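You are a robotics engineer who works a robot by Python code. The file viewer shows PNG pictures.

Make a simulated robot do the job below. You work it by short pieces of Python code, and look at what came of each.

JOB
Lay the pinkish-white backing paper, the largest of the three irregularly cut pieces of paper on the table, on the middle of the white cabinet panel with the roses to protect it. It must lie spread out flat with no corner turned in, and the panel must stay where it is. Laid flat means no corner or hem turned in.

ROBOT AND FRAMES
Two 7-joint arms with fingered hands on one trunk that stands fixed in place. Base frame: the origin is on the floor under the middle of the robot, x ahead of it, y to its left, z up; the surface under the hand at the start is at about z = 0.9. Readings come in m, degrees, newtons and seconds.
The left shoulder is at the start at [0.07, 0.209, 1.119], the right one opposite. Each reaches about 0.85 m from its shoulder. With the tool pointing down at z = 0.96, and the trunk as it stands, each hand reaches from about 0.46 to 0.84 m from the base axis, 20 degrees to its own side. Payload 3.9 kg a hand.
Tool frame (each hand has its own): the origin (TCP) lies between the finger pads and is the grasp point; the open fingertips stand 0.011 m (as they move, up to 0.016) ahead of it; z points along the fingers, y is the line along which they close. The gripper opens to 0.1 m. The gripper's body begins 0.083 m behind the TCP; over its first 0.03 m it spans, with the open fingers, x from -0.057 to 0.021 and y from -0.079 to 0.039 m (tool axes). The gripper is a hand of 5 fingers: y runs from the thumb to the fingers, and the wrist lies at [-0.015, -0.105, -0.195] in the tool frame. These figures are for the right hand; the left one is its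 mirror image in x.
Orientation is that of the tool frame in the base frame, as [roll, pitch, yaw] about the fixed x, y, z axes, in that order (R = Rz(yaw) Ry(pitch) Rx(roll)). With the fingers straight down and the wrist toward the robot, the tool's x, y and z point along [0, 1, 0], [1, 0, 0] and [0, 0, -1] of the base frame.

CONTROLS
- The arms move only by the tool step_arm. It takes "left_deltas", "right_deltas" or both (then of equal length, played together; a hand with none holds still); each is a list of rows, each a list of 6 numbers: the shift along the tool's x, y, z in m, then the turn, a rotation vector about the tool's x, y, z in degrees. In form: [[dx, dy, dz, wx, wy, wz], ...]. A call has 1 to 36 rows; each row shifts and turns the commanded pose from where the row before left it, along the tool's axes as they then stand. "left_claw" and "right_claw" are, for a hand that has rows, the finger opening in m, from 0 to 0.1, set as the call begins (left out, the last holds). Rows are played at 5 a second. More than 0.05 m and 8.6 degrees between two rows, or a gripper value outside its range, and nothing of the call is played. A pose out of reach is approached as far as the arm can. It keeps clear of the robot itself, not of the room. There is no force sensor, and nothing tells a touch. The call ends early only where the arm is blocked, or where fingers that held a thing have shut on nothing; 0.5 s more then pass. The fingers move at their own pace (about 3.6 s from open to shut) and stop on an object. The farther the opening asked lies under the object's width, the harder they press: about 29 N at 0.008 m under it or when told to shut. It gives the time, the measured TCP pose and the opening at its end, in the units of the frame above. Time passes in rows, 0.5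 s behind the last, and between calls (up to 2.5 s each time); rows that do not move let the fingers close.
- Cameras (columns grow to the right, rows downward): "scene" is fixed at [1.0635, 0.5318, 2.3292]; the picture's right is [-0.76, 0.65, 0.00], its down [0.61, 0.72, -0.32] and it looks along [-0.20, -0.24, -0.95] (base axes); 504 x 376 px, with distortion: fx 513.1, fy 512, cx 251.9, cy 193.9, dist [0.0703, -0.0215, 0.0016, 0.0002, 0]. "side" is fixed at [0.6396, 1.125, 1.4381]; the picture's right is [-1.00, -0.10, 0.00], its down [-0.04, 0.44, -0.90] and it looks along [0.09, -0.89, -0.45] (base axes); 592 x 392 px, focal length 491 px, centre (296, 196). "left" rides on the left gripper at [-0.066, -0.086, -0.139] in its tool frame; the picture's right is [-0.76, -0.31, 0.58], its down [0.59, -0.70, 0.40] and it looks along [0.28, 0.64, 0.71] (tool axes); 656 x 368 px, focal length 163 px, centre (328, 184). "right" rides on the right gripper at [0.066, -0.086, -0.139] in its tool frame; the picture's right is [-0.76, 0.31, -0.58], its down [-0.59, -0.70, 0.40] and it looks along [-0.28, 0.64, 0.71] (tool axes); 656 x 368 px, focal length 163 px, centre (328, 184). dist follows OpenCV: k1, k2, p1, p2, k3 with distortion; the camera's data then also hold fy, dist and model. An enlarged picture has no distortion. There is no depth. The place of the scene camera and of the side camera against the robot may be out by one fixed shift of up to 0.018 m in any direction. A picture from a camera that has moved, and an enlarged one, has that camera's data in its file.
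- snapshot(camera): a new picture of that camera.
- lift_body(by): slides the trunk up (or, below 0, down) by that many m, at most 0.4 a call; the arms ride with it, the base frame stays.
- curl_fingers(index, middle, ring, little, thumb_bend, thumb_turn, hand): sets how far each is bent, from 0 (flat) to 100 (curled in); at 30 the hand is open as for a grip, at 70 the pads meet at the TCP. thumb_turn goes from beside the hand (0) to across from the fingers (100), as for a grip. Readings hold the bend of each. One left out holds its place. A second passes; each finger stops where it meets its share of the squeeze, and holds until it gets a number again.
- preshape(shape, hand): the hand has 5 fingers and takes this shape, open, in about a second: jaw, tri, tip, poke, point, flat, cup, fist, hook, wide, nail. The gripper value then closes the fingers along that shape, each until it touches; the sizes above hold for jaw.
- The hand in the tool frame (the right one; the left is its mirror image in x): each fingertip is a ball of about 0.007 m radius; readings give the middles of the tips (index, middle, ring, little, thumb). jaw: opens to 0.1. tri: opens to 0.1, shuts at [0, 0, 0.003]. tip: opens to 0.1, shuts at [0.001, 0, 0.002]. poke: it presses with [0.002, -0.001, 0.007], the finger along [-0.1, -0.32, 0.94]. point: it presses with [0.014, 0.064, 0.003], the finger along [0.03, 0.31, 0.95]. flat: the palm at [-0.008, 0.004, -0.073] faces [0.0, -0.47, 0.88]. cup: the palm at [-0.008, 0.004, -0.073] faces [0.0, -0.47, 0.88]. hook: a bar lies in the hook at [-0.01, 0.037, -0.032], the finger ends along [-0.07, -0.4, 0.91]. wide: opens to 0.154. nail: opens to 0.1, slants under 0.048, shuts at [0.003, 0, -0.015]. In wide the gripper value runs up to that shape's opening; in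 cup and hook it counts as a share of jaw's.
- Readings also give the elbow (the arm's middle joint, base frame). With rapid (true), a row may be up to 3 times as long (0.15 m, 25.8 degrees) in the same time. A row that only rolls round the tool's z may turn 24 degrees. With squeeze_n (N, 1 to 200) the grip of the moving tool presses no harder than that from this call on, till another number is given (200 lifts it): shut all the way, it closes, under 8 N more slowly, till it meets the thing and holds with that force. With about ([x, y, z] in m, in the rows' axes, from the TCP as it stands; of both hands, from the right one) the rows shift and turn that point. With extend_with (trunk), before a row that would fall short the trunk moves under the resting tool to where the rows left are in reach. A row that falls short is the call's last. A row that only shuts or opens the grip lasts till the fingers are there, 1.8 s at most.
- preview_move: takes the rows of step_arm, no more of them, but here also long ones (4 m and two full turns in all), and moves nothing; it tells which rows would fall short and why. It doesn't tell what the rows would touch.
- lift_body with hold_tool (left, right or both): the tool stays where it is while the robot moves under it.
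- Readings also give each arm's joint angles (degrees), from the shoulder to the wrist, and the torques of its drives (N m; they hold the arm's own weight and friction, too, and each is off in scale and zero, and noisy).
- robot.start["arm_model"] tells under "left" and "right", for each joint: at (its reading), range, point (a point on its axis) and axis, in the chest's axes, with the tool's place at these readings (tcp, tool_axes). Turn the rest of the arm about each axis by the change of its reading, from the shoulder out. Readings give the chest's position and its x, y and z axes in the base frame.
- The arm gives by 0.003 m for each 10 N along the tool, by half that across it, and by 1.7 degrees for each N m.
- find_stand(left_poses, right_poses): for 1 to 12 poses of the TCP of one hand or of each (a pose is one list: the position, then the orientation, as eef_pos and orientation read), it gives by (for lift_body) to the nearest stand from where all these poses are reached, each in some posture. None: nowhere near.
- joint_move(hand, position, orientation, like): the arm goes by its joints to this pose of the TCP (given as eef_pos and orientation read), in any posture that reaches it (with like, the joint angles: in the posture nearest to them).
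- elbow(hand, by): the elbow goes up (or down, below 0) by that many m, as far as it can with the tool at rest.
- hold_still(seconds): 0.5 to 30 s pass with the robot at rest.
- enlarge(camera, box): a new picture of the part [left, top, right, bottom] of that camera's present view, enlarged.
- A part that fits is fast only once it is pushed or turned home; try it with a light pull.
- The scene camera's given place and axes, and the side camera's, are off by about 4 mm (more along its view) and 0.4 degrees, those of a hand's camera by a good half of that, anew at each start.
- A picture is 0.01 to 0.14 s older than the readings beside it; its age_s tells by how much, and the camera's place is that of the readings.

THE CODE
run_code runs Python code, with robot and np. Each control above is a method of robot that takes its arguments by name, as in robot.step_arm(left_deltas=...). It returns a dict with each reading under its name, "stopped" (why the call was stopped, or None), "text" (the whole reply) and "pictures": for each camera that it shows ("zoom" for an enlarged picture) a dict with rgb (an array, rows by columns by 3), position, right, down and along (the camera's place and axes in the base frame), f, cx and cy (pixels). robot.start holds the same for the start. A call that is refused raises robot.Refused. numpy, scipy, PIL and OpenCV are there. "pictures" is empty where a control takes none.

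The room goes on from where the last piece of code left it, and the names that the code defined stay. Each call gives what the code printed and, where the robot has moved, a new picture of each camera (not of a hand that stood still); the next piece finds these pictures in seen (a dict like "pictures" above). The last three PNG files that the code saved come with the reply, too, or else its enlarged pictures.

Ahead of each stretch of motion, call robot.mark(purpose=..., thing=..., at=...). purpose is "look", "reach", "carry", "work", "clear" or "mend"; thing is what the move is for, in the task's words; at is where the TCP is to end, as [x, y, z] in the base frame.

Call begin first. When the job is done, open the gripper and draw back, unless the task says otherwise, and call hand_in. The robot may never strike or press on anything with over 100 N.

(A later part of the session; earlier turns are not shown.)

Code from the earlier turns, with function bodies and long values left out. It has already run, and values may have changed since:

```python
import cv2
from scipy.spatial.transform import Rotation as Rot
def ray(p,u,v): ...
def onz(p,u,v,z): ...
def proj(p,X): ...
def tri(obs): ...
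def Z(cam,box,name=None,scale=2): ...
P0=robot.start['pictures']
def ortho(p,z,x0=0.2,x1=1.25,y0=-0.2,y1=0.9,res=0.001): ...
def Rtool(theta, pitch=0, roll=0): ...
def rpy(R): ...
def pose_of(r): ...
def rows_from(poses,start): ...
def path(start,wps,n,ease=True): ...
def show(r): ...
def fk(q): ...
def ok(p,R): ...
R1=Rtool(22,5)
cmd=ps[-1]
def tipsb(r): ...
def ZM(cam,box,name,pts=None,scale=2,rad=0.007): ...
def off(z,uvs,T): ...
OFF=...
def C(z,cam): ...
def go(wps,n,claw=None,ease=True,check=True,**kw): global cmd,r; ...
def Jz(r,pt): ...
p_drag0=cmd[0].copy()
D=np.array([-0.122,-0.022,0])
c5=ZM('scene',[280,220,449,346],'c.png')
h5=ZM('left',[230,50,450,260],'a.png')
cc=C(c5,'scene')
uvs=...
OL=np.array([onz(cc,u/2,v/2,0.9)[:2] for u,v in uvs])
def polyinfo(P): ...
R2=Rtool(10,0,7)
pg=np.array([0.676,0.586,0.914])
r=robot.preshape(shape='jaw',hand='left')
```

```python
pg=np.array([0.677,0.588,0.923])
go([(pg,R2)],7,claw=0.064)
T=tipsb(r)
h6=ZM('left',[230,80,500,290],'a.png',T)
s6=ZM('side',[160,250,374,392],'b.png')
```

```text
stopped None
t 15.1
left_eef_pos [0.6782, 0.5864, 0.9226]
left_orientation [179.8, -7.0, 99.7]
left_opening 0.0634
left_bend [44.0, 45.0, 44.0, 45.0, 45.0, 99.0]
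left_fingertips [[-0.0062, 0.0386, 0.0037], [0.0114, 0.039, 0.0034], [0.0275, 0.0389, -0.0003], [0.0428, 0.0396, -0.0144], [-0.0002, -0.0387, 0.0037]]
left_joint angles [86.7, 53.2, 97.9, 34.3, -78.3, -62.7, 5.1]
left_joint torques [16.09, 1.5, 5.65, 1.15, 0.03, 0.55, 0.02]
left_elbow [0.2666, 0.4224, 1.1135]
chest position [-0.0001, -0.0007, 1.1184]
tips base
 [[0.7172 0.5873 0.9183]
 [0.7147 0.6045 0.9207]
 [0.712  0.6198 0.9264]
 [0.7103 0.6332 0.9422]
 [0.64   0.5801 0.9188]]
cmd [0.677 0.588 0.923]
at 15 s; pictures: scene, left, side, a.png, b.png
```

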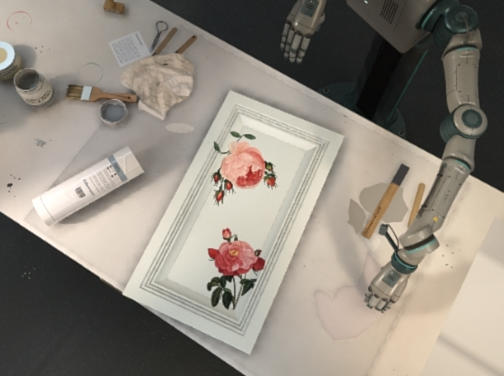

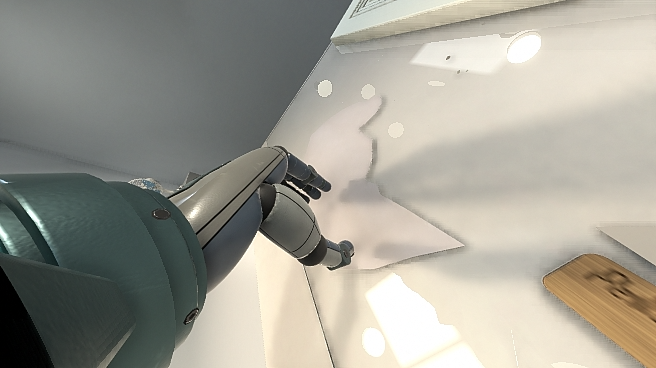

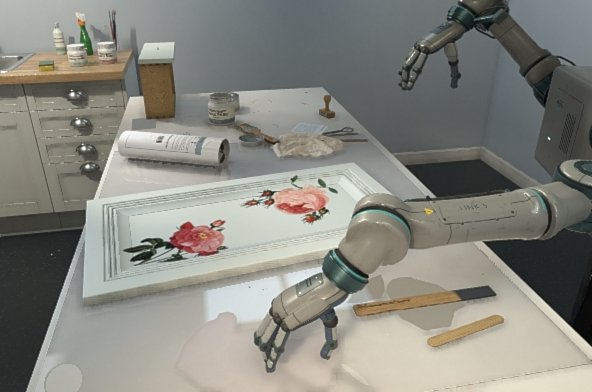

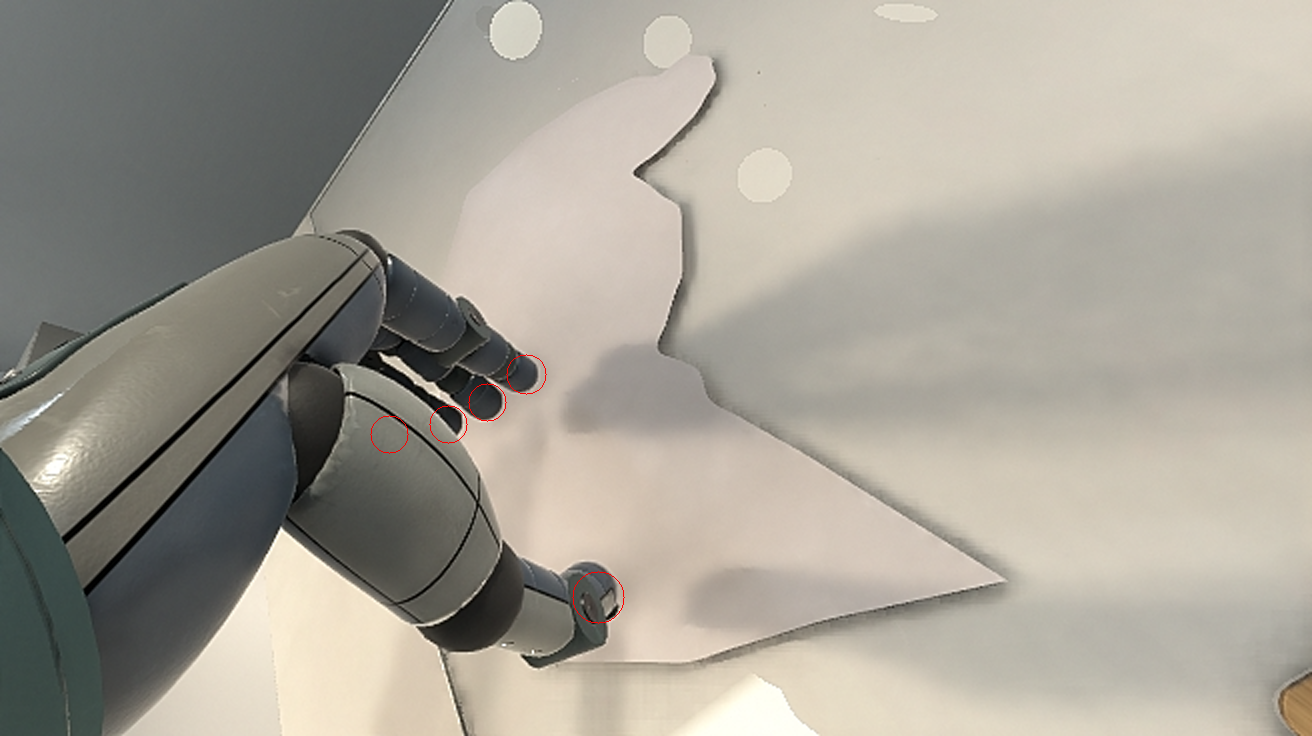

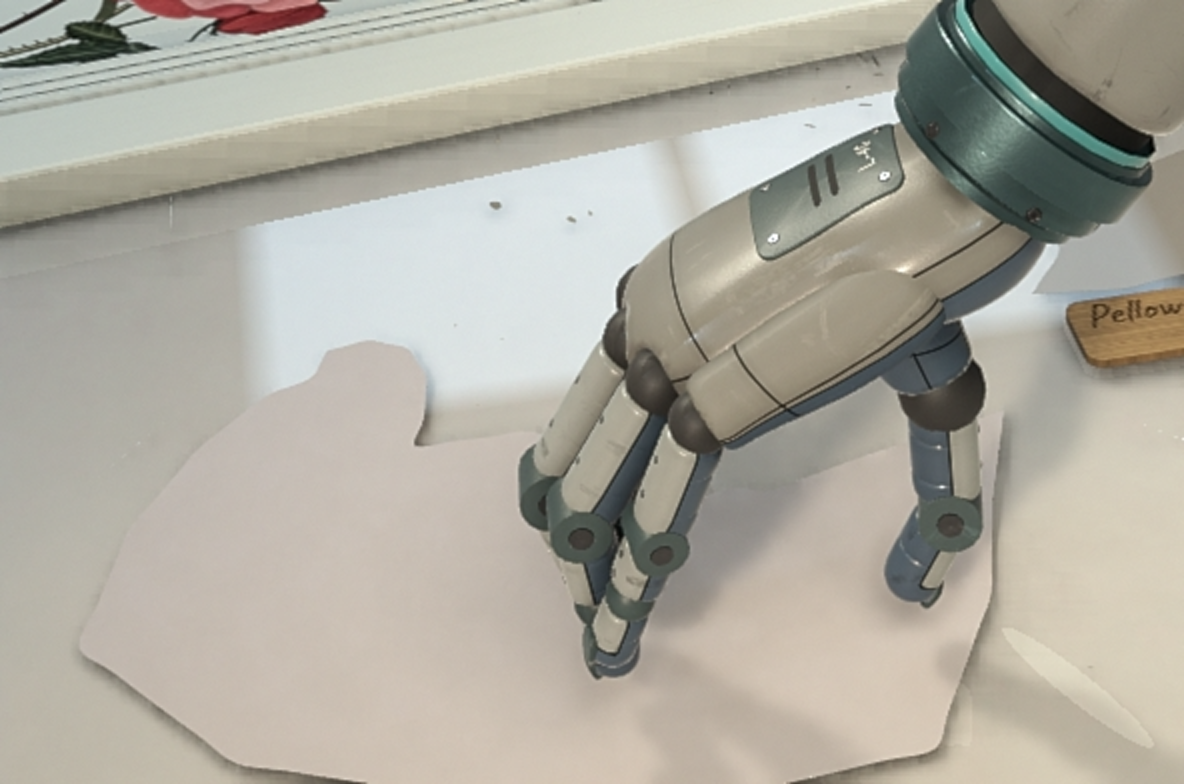

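```python
R2=Rtool(10,0,3)
pg=np.array([0.677,0.588,0.9085])
go([(pg,R2)],3)
go([(pg,R2)],5,claw=0.04,squeeze_n=12)
T=tipsb(r)
h7=ZM('left',[230,80,500,290],'a.png')
s7=ZM('side',[160,250,374,392],'b.png')
```

```text
stopped None
t 16.1
left_eef_pos [0.6757, 0.5864, 0.912]
left_orientation [-179.8, -3.0, 99.7]
left_opening 0.0641
left_bend [44.0, 45.0, 44.0, 45.0, 45.0, 100.0]
left_fingertips [[-0.0062, 0.0386, 0.0037], [0.0114, 0.039, 0.0034], [0.0275, 0.0389, -0.0003], [0.0428, 0.0396, -0.0144], [0.0004, -0.0389, 0.0035]]
left_joint angles [85.4, 50.1, 100.3, 26.7, -72.9, -63.5, -0.2]
left_joint torques [13.16, 0.49, 3.34, 0.76, 0.23, 0.03, -0.08]
left_elbow [0.2788, 0.4104, 1.1078]
chest position [-0.0003, -0.0007, 1.1191]
tips base
 [[0.7147 0.587  0.9078]
 [0.7122 0.6044 0.9091]
 [0.7094 0.62   0.9136]
 [0.7077 0.6345 0.9285]
 [0.6372 0.5804 0.9087]]
cmd [0.677  0.588  0.9085]
stopped stopped in row 3 (left hand): the held thing left the tool; the commanded pose is now the measured one
t 17.9
left_eef_pos [0.6773, 0.5882, 0.9123]
left_orientation [179.8, -2.9, 99.7]
left_opening 0.0419
left_bend [52.0, 54.0, 54.0, 54.0, 53.0, 100.0]
left_fingertips [[-0.0056, 0.0297, 0.0026], [0.0116, 0.0271, 0.0039], [0.0285, 0.0272, 0.0012], [0.0431, 0.0294, -0.0118], [-0.0002, -0.0278, 0.0009]]
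left_joint angles [85.4, 50.6, 100.3, 27.3, -72.8, -62.9, -0.1]
left_joint torques [14.59, 1.04, 3.92, 0.68, 0.01, 0.19, -0.08]
left_elbow [0.2759, 0.4125, 1.1065]
chest position [0.0001, -0.0003, 1.119]
tips base
 [[0.7075 0.5878 0.9095]
 [0.702  0.6044 0.9091]
 [0.6993 0.6209 0.9126]
 [0.6991 0.635  0.9264]
 [0.6499 0.5834 0.9113]]
cmd [0.677  0.588  0.9085]
at 18 s; pictures: scene, left, side, a.png, b.png
```

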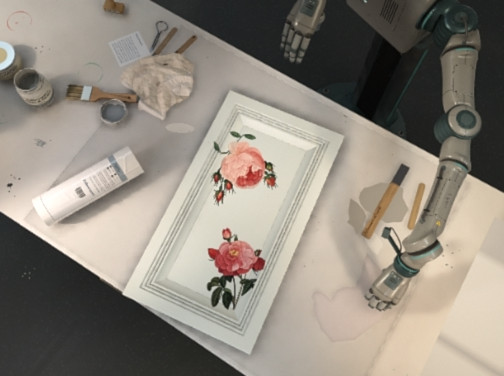

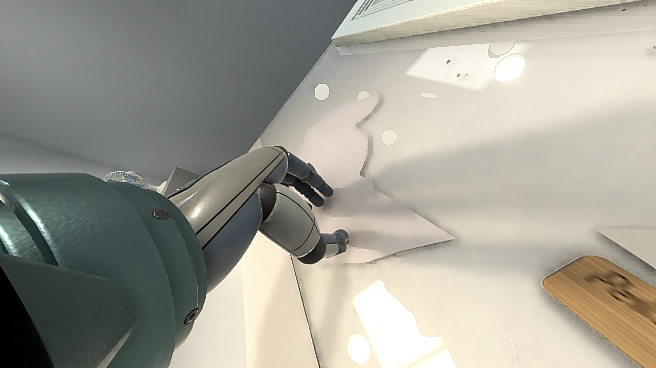

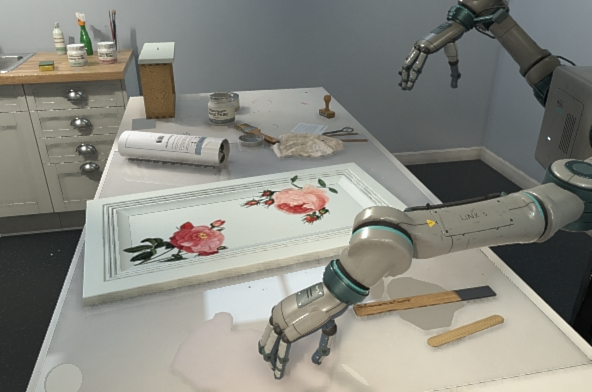

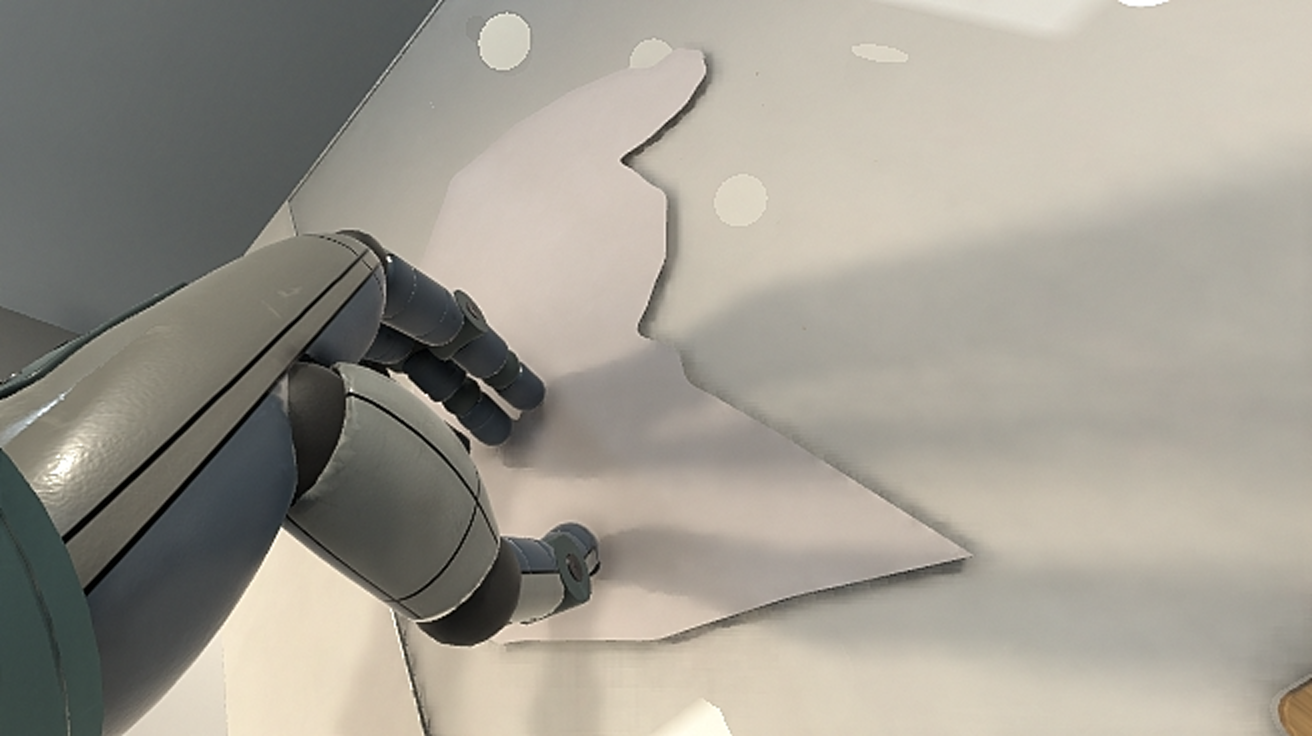

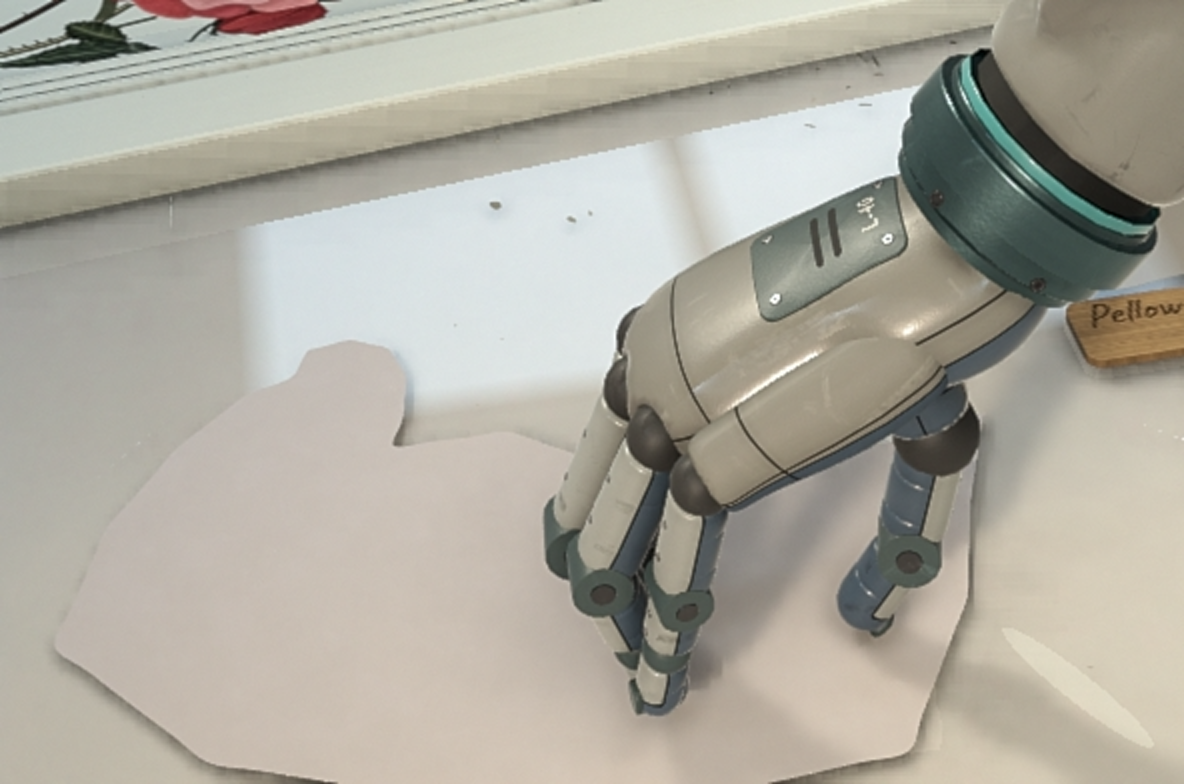

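```python
print(r['text'])
cmd=pose_of(r)
h8=ZM('left',[285,170,425,270],'a.png')
s8=ZM('side',[250,326,349,392],'b.png')
print(proj(P0['right'],cmd[0]))
u,v=proj(P0['right'],cmd[0])
q8=ZM('right',[int(u-55),int(v-31),int(u+55),int(v+31)],'c.png')
```

```text
t: 17.9
left_eef_pos: [0.6773, 0.5882, 0.9123]
left_orientation: [179.8, -2.9, 99.7]
left_opening: 0.0419
left_shape: jaw
left_bend: [52.0, 54.0, 54.0, 54.0, 53.0, 100.0]
left_fingertips: [[-0.0056, 0.0297, 0.0026], [0.0116, 0.0271, 0.0039], [0.0285, 0.0272, 0.0012], [0.0431, 0.0294, -0.0118], [-0.0002, -0.0278, 0.0009]]
left_joint angles: [85.4, 50.6, 100.3, 27.3, -72.8, -62.9, -0.1]
left_joint torques: [14.59, 1.04, 3.92, 0.68, 0.01, 0.19, -0.08]
left_elbow: [0.2759, 0.4125, 1.1065]
right_eef_pos: [0.4308, -0.0006, 1.1705]
right_orientation: [179.9, 0.0, 109.8]
right_opening: 0.0998
right_shape: jaw
right_bend: [30.0, 30.0, 30.0, 30.0, 30.0, 98.0]
right_fingertips: [[0.0058, 0.055, 0.0004], [-0.0108, 0.0571, 0.004], [-0.0285, 0.0574, -0.0001], [-0.0433, 0.0531, -0.0206], [0.0002, -0.058, 0.003]]
right_joint angles: [136.4, 38.5, 86.0, 112.7, 74.5, 93.3, -150.5]
right_joint torques: [11.85, -0.37, 7.31, -4.55, -0.69, -0.29, 0.1]
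right_elbow: [0.2387, -0.3631, 1.2971]
left joints allow a turn about the tool's z of: [0.0, -60.0]
trunk travel left (down, up): [-0.761, 0.079]
chest position: [0.0001, -0.0003, 1.119]
chest axes: [[1.0, 0.0, 0.0002], [0.0, 1.0, 0.0003], [-0.0002, -0.0003, 1.0]]
stopped in row 3 (left hand): the held thing left the tool; the commanded pose is now the measured one
[205.3559  39.8088]
at 18 s; pictures: a.png, b.png, c.png
```

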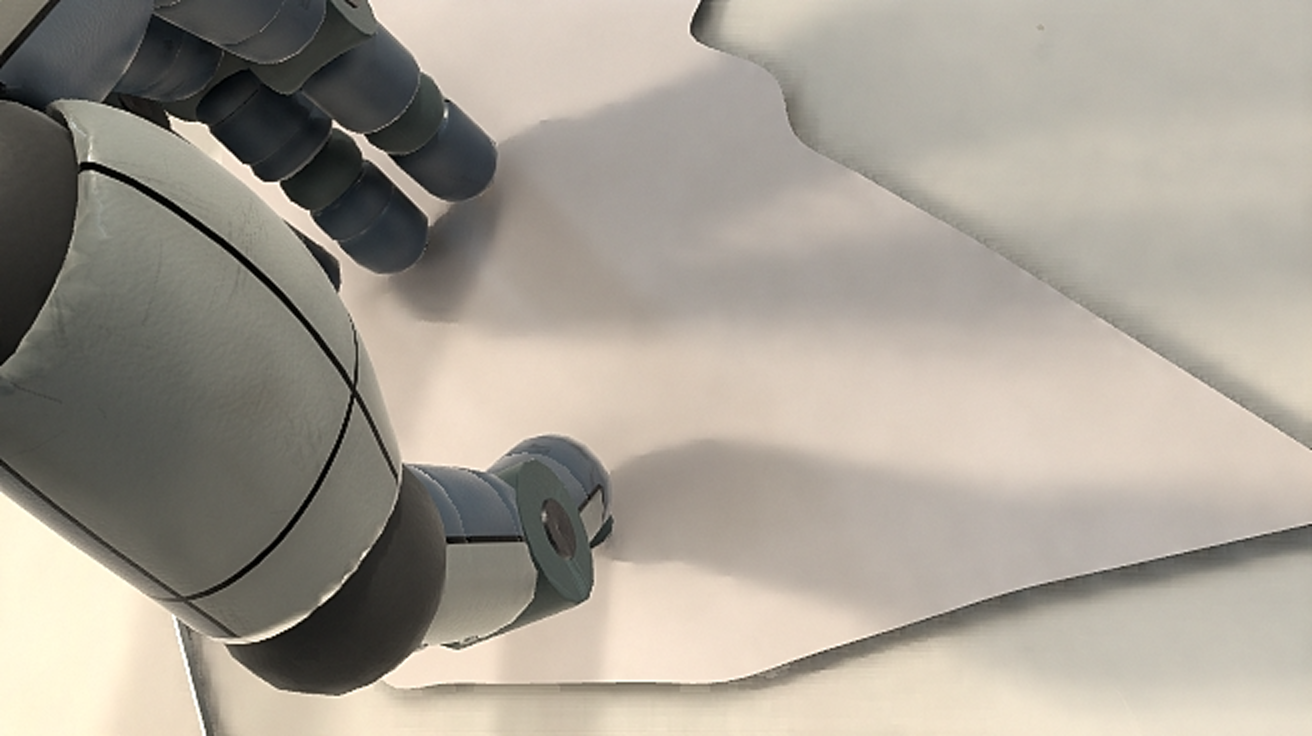

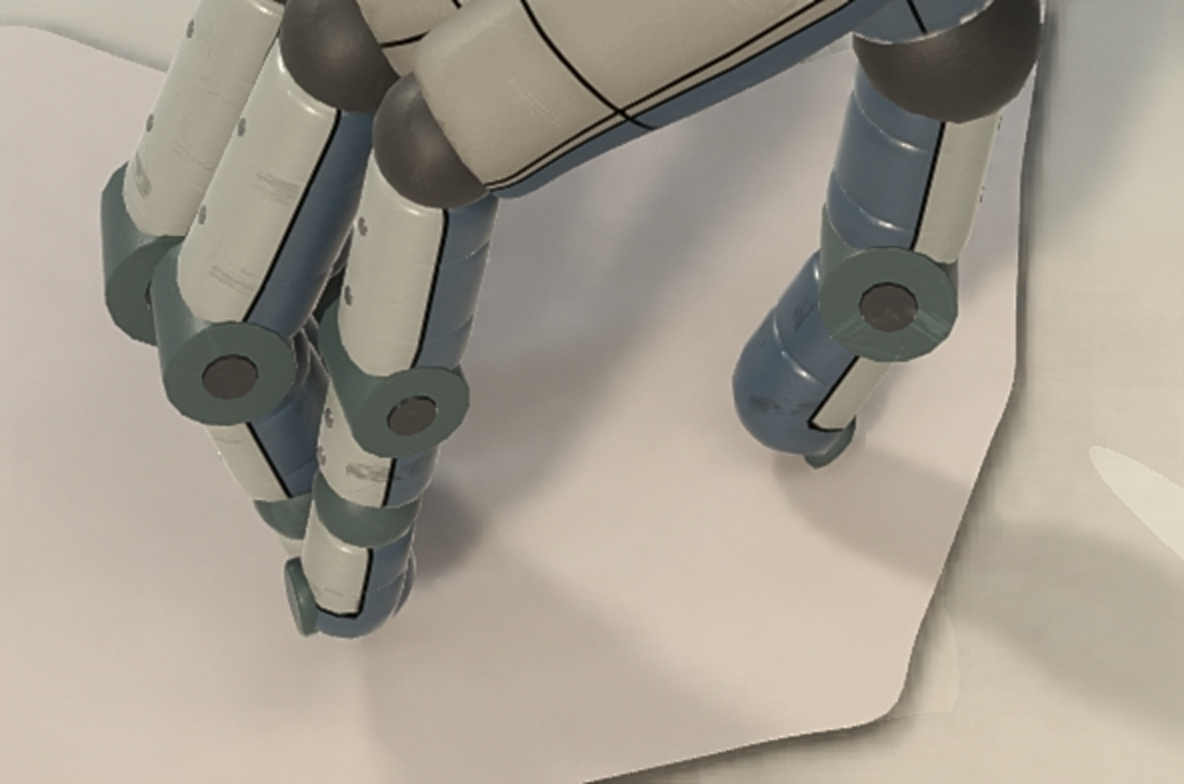

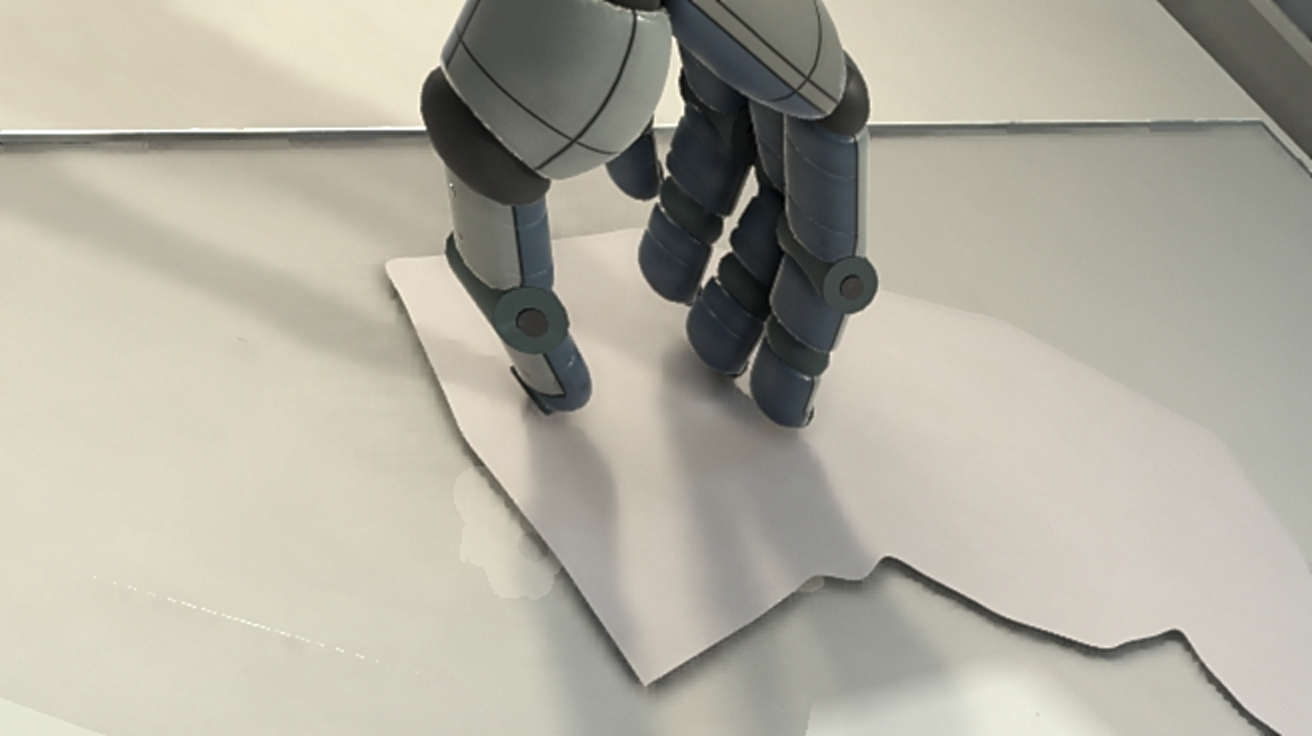

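```python
pr=np.array(r['right_eef_pos']);Rr=Rot.from_euler('xyz',r['right_orientation'],degrees=True).as_matrix()
TR=pr+np.array(r['right_fingertips'])@Rr.T
x1=ZM('side',[382,32,481,98],'a.png',TR-OFF['side'])
x2=ZM('right',[270,140,430,300],'b.png',TR)
for uv in [(970,556),(660,640),(503,645),(688,381),(640,332),(623,159)]:
    print(onz(h7,uv[0]/2,uv[1]/2,0.9))
```

```text
[0.6253 0.4996 0.9   ]
[0.6278 0.5699 0.9   ]
[0.6395 0.6207 0.9   ]
[0.6903 0.5379 0.9   ]
[0.7146 0.5461 0.9   ]
[0.7906 0.5277 0.9   ]
at 18 s; pictures: a.png, b.png
```

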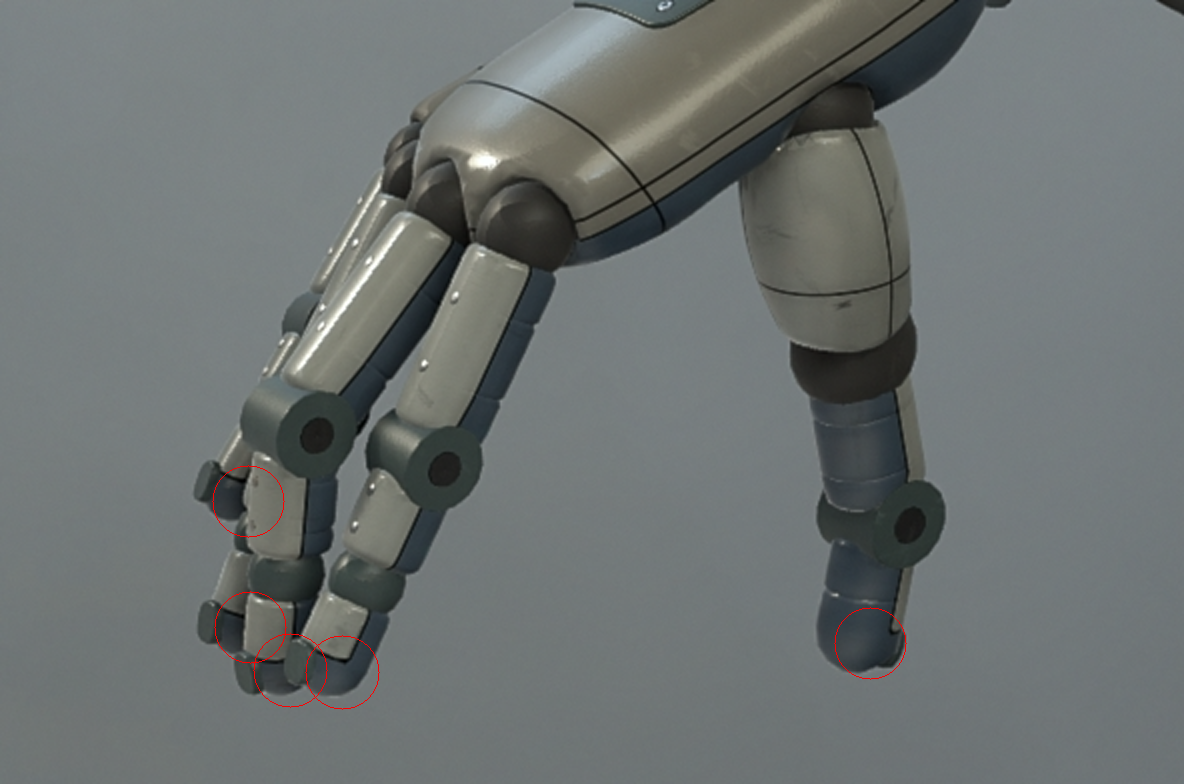

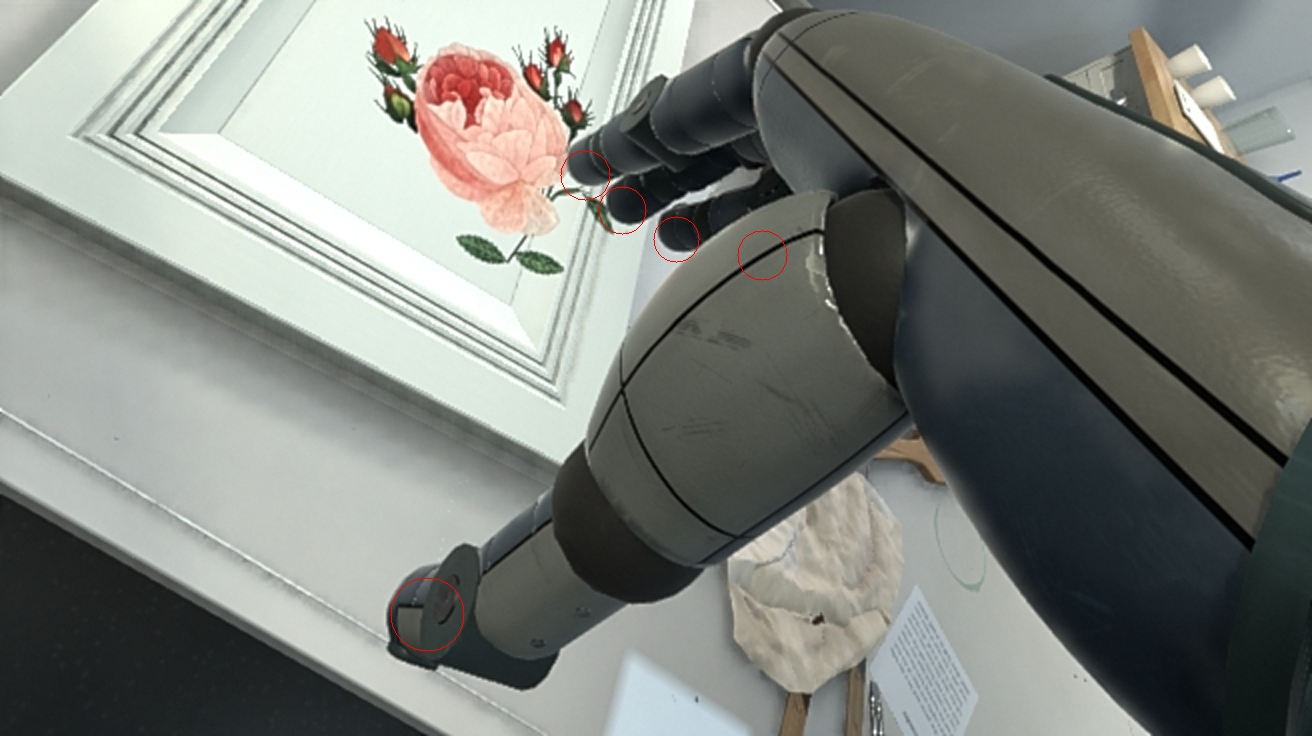

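```python
def ang(R):
    y=R[:,1];th=np.degrees(np.arctan2(y[1],y[0]));pi=np.degrees(np.arcsin(y[2]));ro=np.degrees(np.arctan2(R[2,0],-R[2,2]));return np.round([th,pi,ro],2)
def go(wps,n,claw=None,ease=True,check=True,**kw):
    global cmd,r
    ps=path(cmd,wps,n,ease);rows=rows_from(ps,cmd)
    if check:
        t=robot.preview_move(left_deltas=rows)['text']
        if not t.startswith('every row'): print(t);raise RuntimeError('reach')
    if claw is not None: kw['left_claw']=claw
    r=robot.step_arm(left_deltas=rows,**kw);cmd=ps[-1];show(r);print('cmd',cmd[0],ang(cmd[1]),'meas',ang(pose_of(r)[1]))
    if r['stopped']: cmd=pose_of(r)
    return r
R3=Rtool(18,-0.8,5)
pg=np.array([0.695,0.566,0.917])
robot.mark(purpose='mend',thing='pinkish-white backing paper',at=[0.695,0.566,0.909])
go([(cmd[0]+[0.001,-0.001,0.006],cmd[1]),(pg,R3)],10,claw=0.1,ease=False)
T=tipsb(r)
h9=ZM('left',[230,80,500,290],'a.png',T*[1,1,0]+[0,0,0.9],rad=0.002)
q9=ZM('right',[165,10,275,72],'c.png')
```

```text
stopped None
t 20.3
left_eef_pos [0.6962, 0.565, 0.9149]
left_orientation [-179.1, -4.9, 107.9]
left_opening 0.0989
left_bend [31.0, 30.0, 31.0, 30.0, 27.0, 98.0]
left_fingertips [[-0.0061, 0.0542, 0.0], [0.0102, 0.0566, 0.0049], [0.0285, 0.0571, 0.0001], [0.0437, 0.0534, -0.0214], [-0.0002, -0.0572, 0.003]]
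left_joint angles [88.2, 46.6, 93.4, 28.3, -80.0, -63.0, 16.5]
left_joint torques [16.76, 1.25, 4.52, 0.62, -0.11, 0.55, 0.0]
left_elbow [0.2912, 0.3983, 1.1142]
chest position [0.0002, 0.0, 1.1192]
tips base
 [[0.7496 0.5759 0.9135]
 [0.7467 0.5925 0.91  ]
 [0.7418 0.6096 0.9163]
 [0.7345 0.6213 0.9391]
 [0.6417 0.5474 0.9128]]
cmd [0.695 0.566 0.917] [18.  -0.8  5. ] meas [17.98 -0.9   4.9 ]
at 20 s; pictures: scene, left, side, a.png, c.png
```

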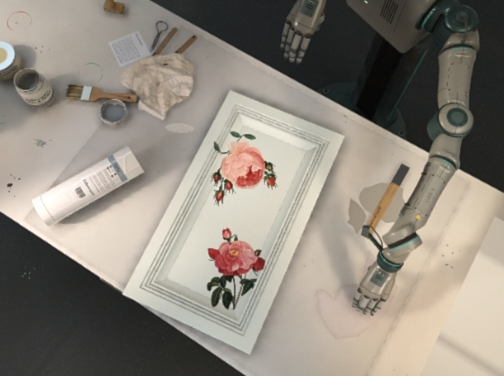

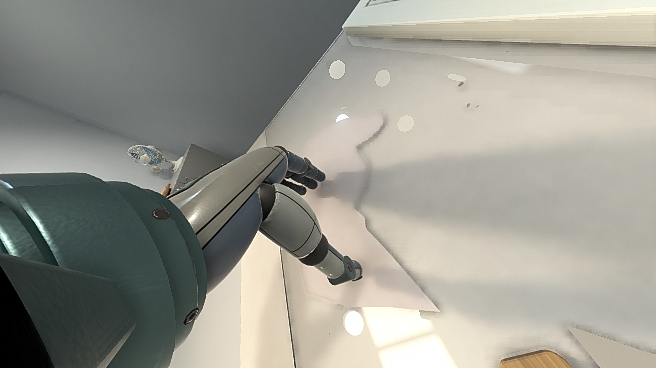

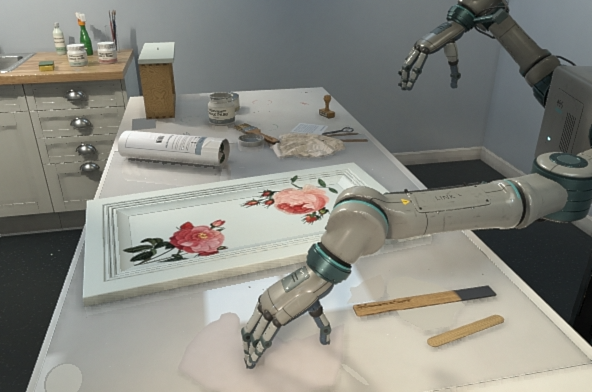

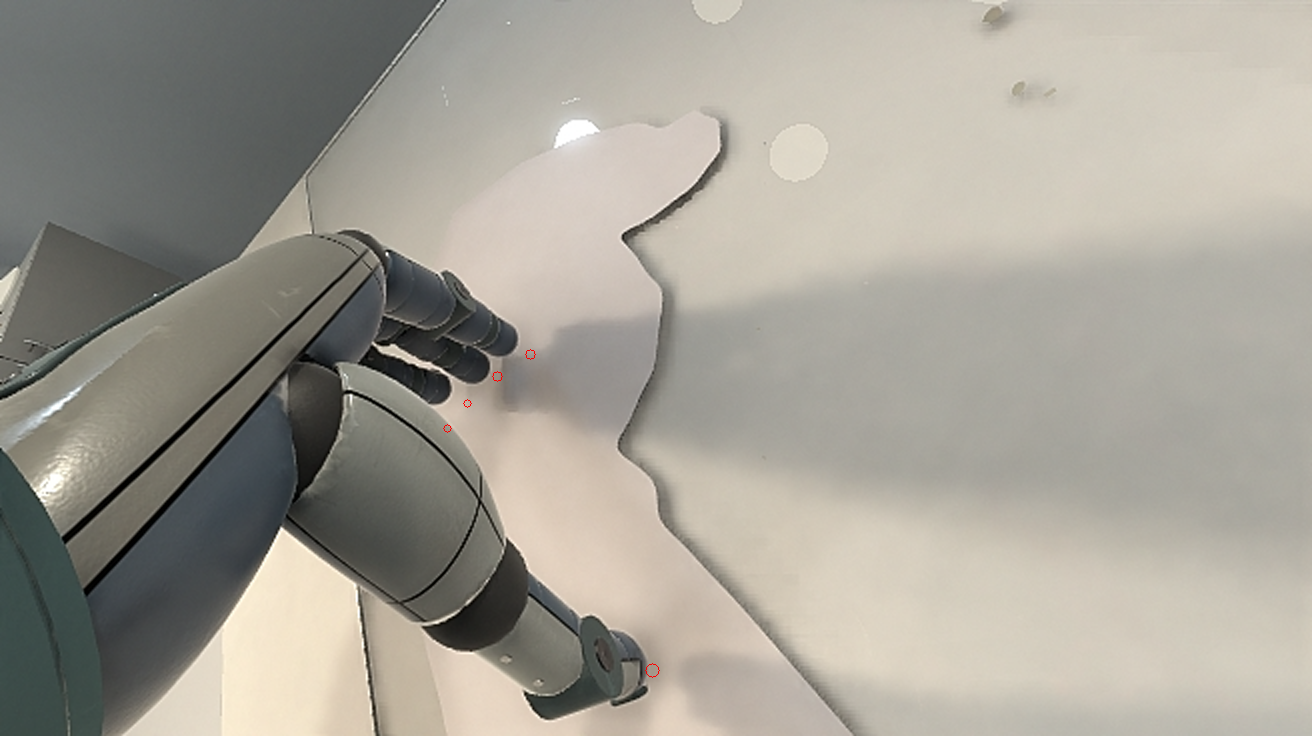

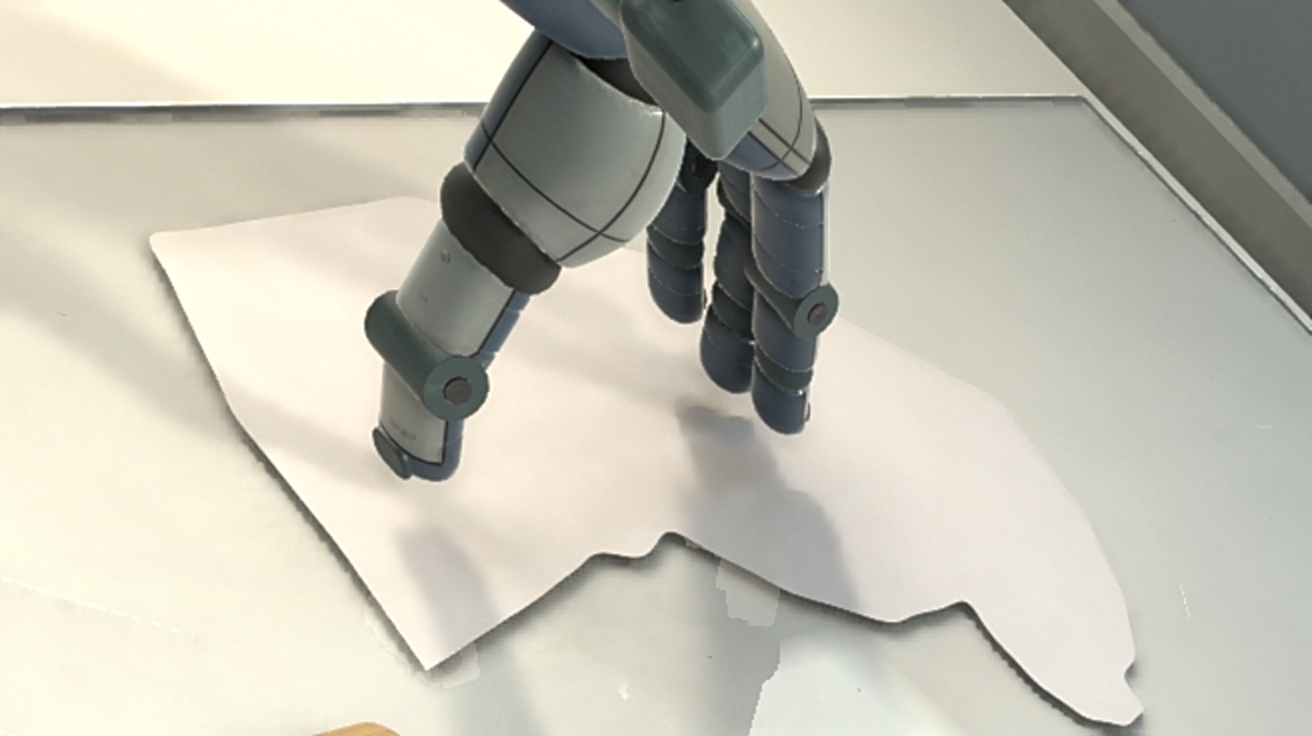

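```python
pg=np.array([0.688,0.564,0.9085])
go([(pg,Rtool(18,-0.4,5))],2)
go([(pg,Rtool(18,-1.3,5))],5,claw=0.07,squeeze_n=20,ease=False)
T=tipsb(r)
h9=ZM('left',[230,80,500,330],'a.png')
s9=ZM('side',[160,250,374,392],'b.png')
q9=ZM('right',[165,10,275,72],'c.png')
```

```text
stopped None
t 21.2
left_eef_pos [0.689, 0.5619, 0.9113]
left_orientation [-179.7, -5.3, 107.8]
left_opening 0.0987
left_bend [31.0, 29.0, 31.0, 30.0, 27.0, 98.0]
left_fingertips [[-0.0061, 0.0542, 0.0], [0.012, 0.0584, 0.0037], [0.0285, 0.0571, 0.0001], [0.0437, 0.0534, -0.0214], [0.0011, -0.0577, 0.0028]]
left_joint angles [87.8, 51.6, 91.7, 37.2, -82.1, -61.6, 21.1]
left_joint torques [13.76, 0.18, 4.68, 0.05, 0.15, -0.1, -0.08]
left_elbow [0.2728, 0.4188, 1.1115]
chest position [-0.0006, -0.0015, 1.1188]
tips base
 [[0.7425 0.5727 0.9105]
 [0.7408 0.5915 0.9084]
 [0.7347 0.6064 0.9135]
 [0.7272 0.6178 0.9364]
 [0.6336 0.5455 0.9089]]
cmd [0.688  0.564  0.9085] [18.  -0.4  5. ] meas [17.83 -0.3   5.3 ]
stopped None
t 22.7
left_eef_pos [0.6905, 0.5623, 0.9119]
left_orientation [-179.4, -4.9, 108.0]
left_opening 0.0551
left_bend [48.0, 50.0, 51.0, 51.0, 53.0, 100.0]
left_fingertips [[-0.0061, 0.0332, 0.0059], [0.0111, 0.0322, 0.0033], [0.0278, 0.0312, 0.001], [0.0428, 0.0327, -0.0128], [-0.0006, -0.0281, 0.0016]]
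left_joint angles [87.9, 50.4, 92.0, 35.0, -81.1, -62.2, 20.1]
left_joint torques [11.99, 1.4, 3.27, 0.2, -0.2, -0.36, -0.08]
left_elbow [0.2762, 0.4107, 1.1097]
chest position [-0.0009, -0.0018, 1.1187]
tips base
 [[0.7237 0.5673 0.9052]
 [0.7176 0.5831 0.9092]
 [0.7116 0.5984 0.913 ]
 [0.7089 0.612  0.928 ]
 [0.6639 0.5531 0.9105]]
cmd [0.688  0.564  0.9085] [18.  -1.3  5. ] meas [18.05 -0.6   4.9 ]
at 23 s; pictures: scene, left, side, a.png, b.png, c.png
```

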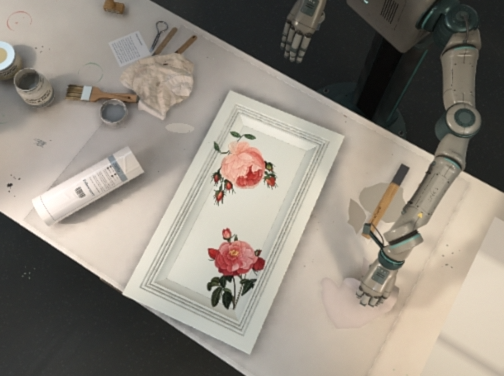

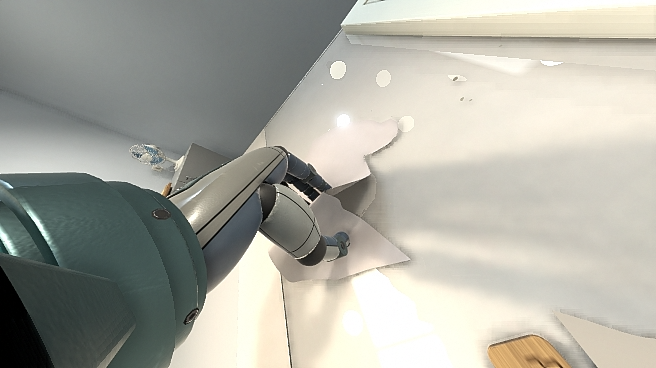

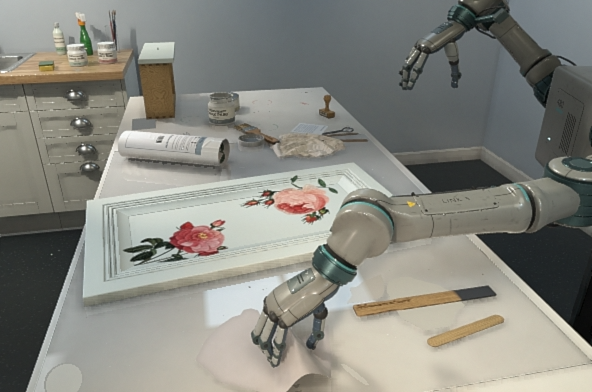

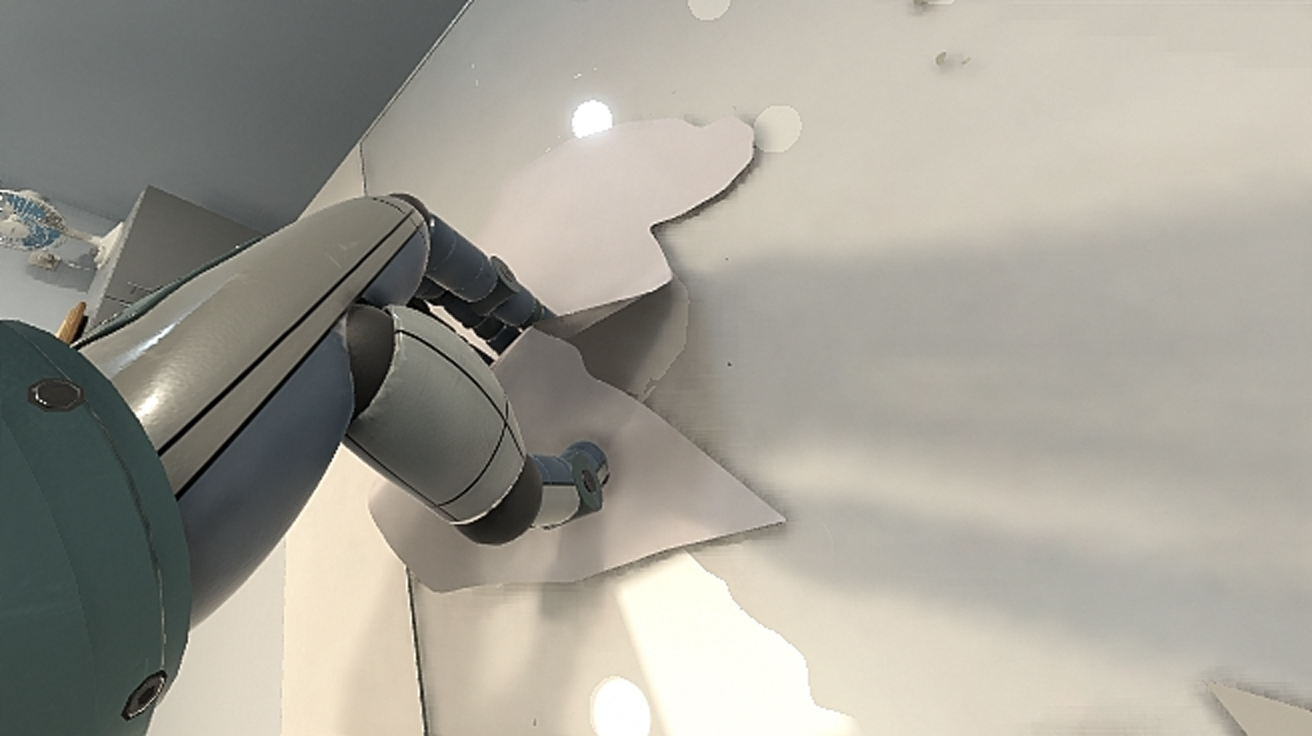

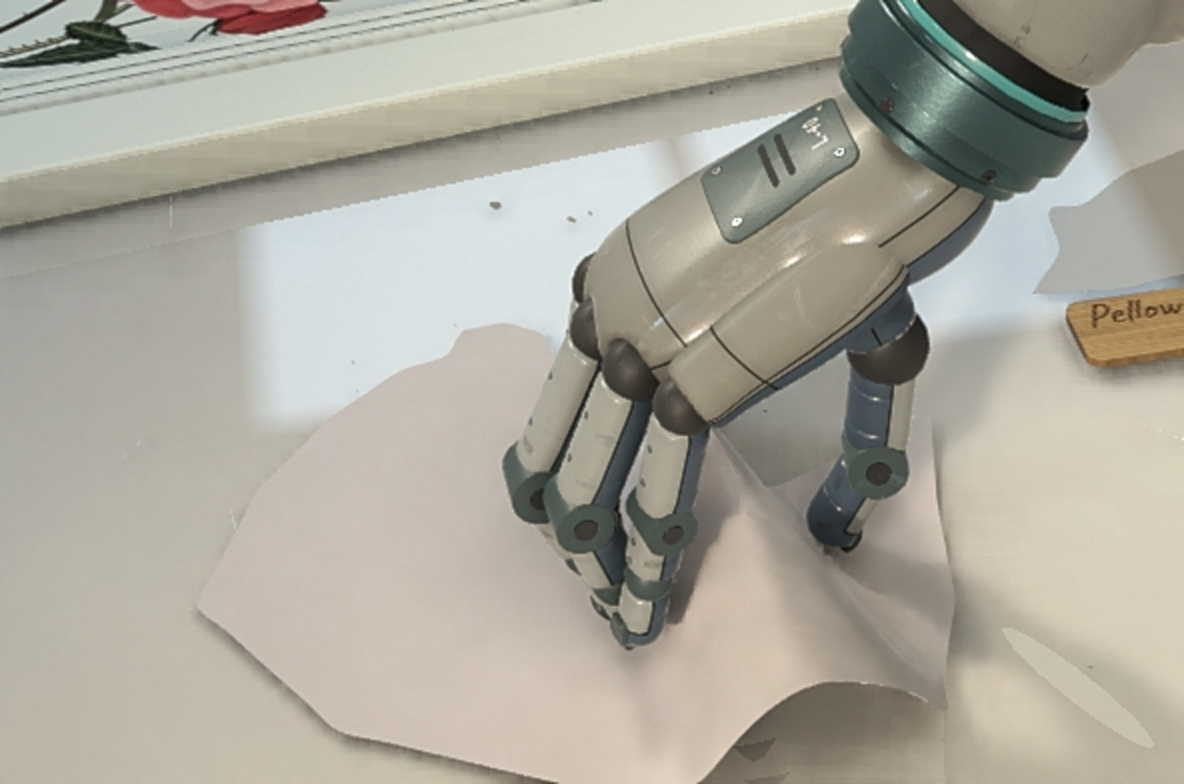

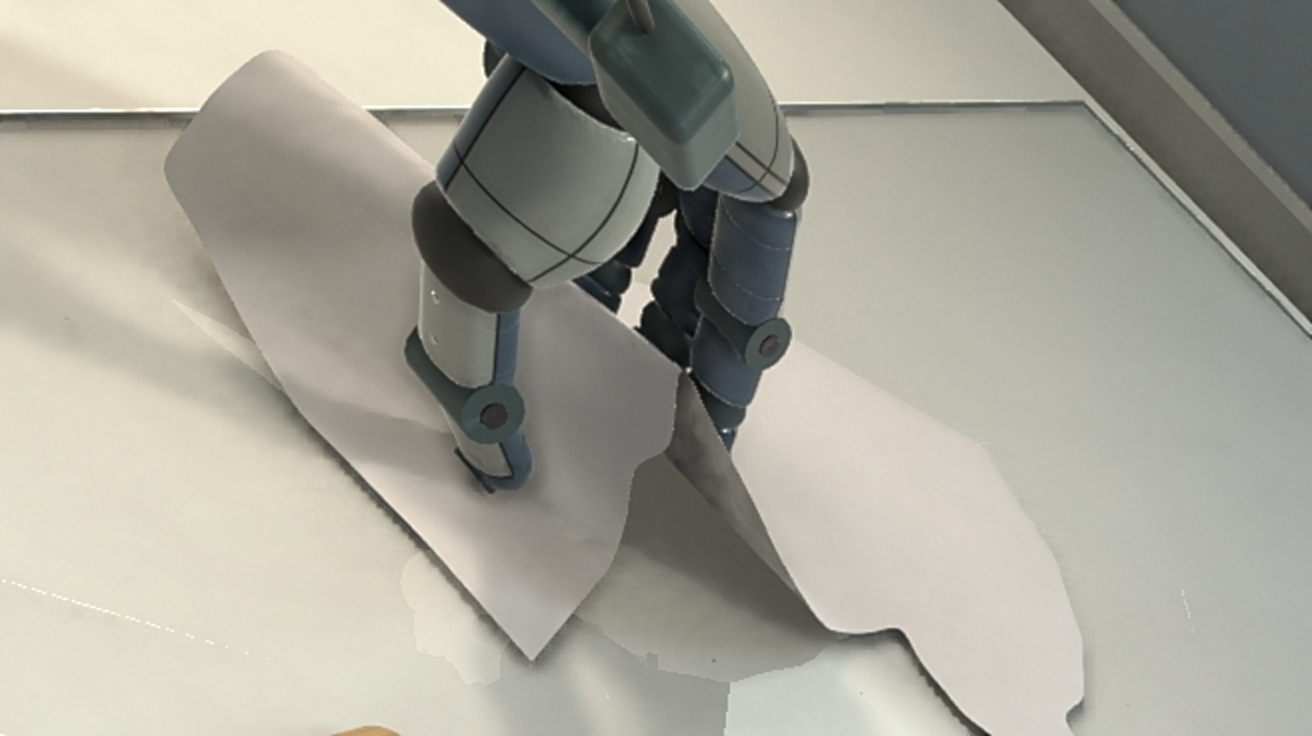

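```python
robot.mark(purpose='reach',thing='pinkish-white backing paper',at=[0.688,0.564,0.910])
go([(pg+[0,0,0.0015],Rtool(18,-1.0,5))],11,claw=0.0,squeeze_n=12,ease=False)
h9=ZM('left',[230,80,500,330],'a.png')
s9=ZM('side',[160,250,374,392],'b.png')
q9=ZM('right',[165,10,275,72],'c.png')
```

```text
stopped None
t 25.8
left_eef_pos [0.6887, 0.5619, 0.9109]
left_orientation [-179.4, -4.9, 108.0]
left_opening 0.0096
left_bend [68.0, 70.0, 70.0, 71.0, 74.0, 100.0]
left_fingertips [[-0.0051, 0.011, 0.0028], [0.0107, 0.0079, 0.0035], [0.0287, 0.005, 0.0009], [0.0429, 0.006, -0.0125], [-0.0012, -0.0021, -0.0008]]
left_joint angles [88.0, 51.1, 91.7, 36.4, -81.4, -62.2, 21.0]
left_joint torques [14.0, 0.38, 4.66, 0.16, 0.14, 0.0, -0.09]
left_elbow [0.2744, 0.4128, 1.1137]
chest position [-0.0008, -0.0013, 1.1187]
tips base
 [[0.7006 0.5607 0.9076]
 [0.6928 0.5748 0.9082]
 [0.6846 0.5907 0.9124]
 [0.6817 0.6034 0.927 ]
 [0.6871 0.56   0.9116]]
cmd [0.688 0.564 0.91 ] [18. -1.  5.] meas [18.05 -0.6   4.9 ]
at 26 s; pictures: scene, left, side, a.png, b.png, c.png
```

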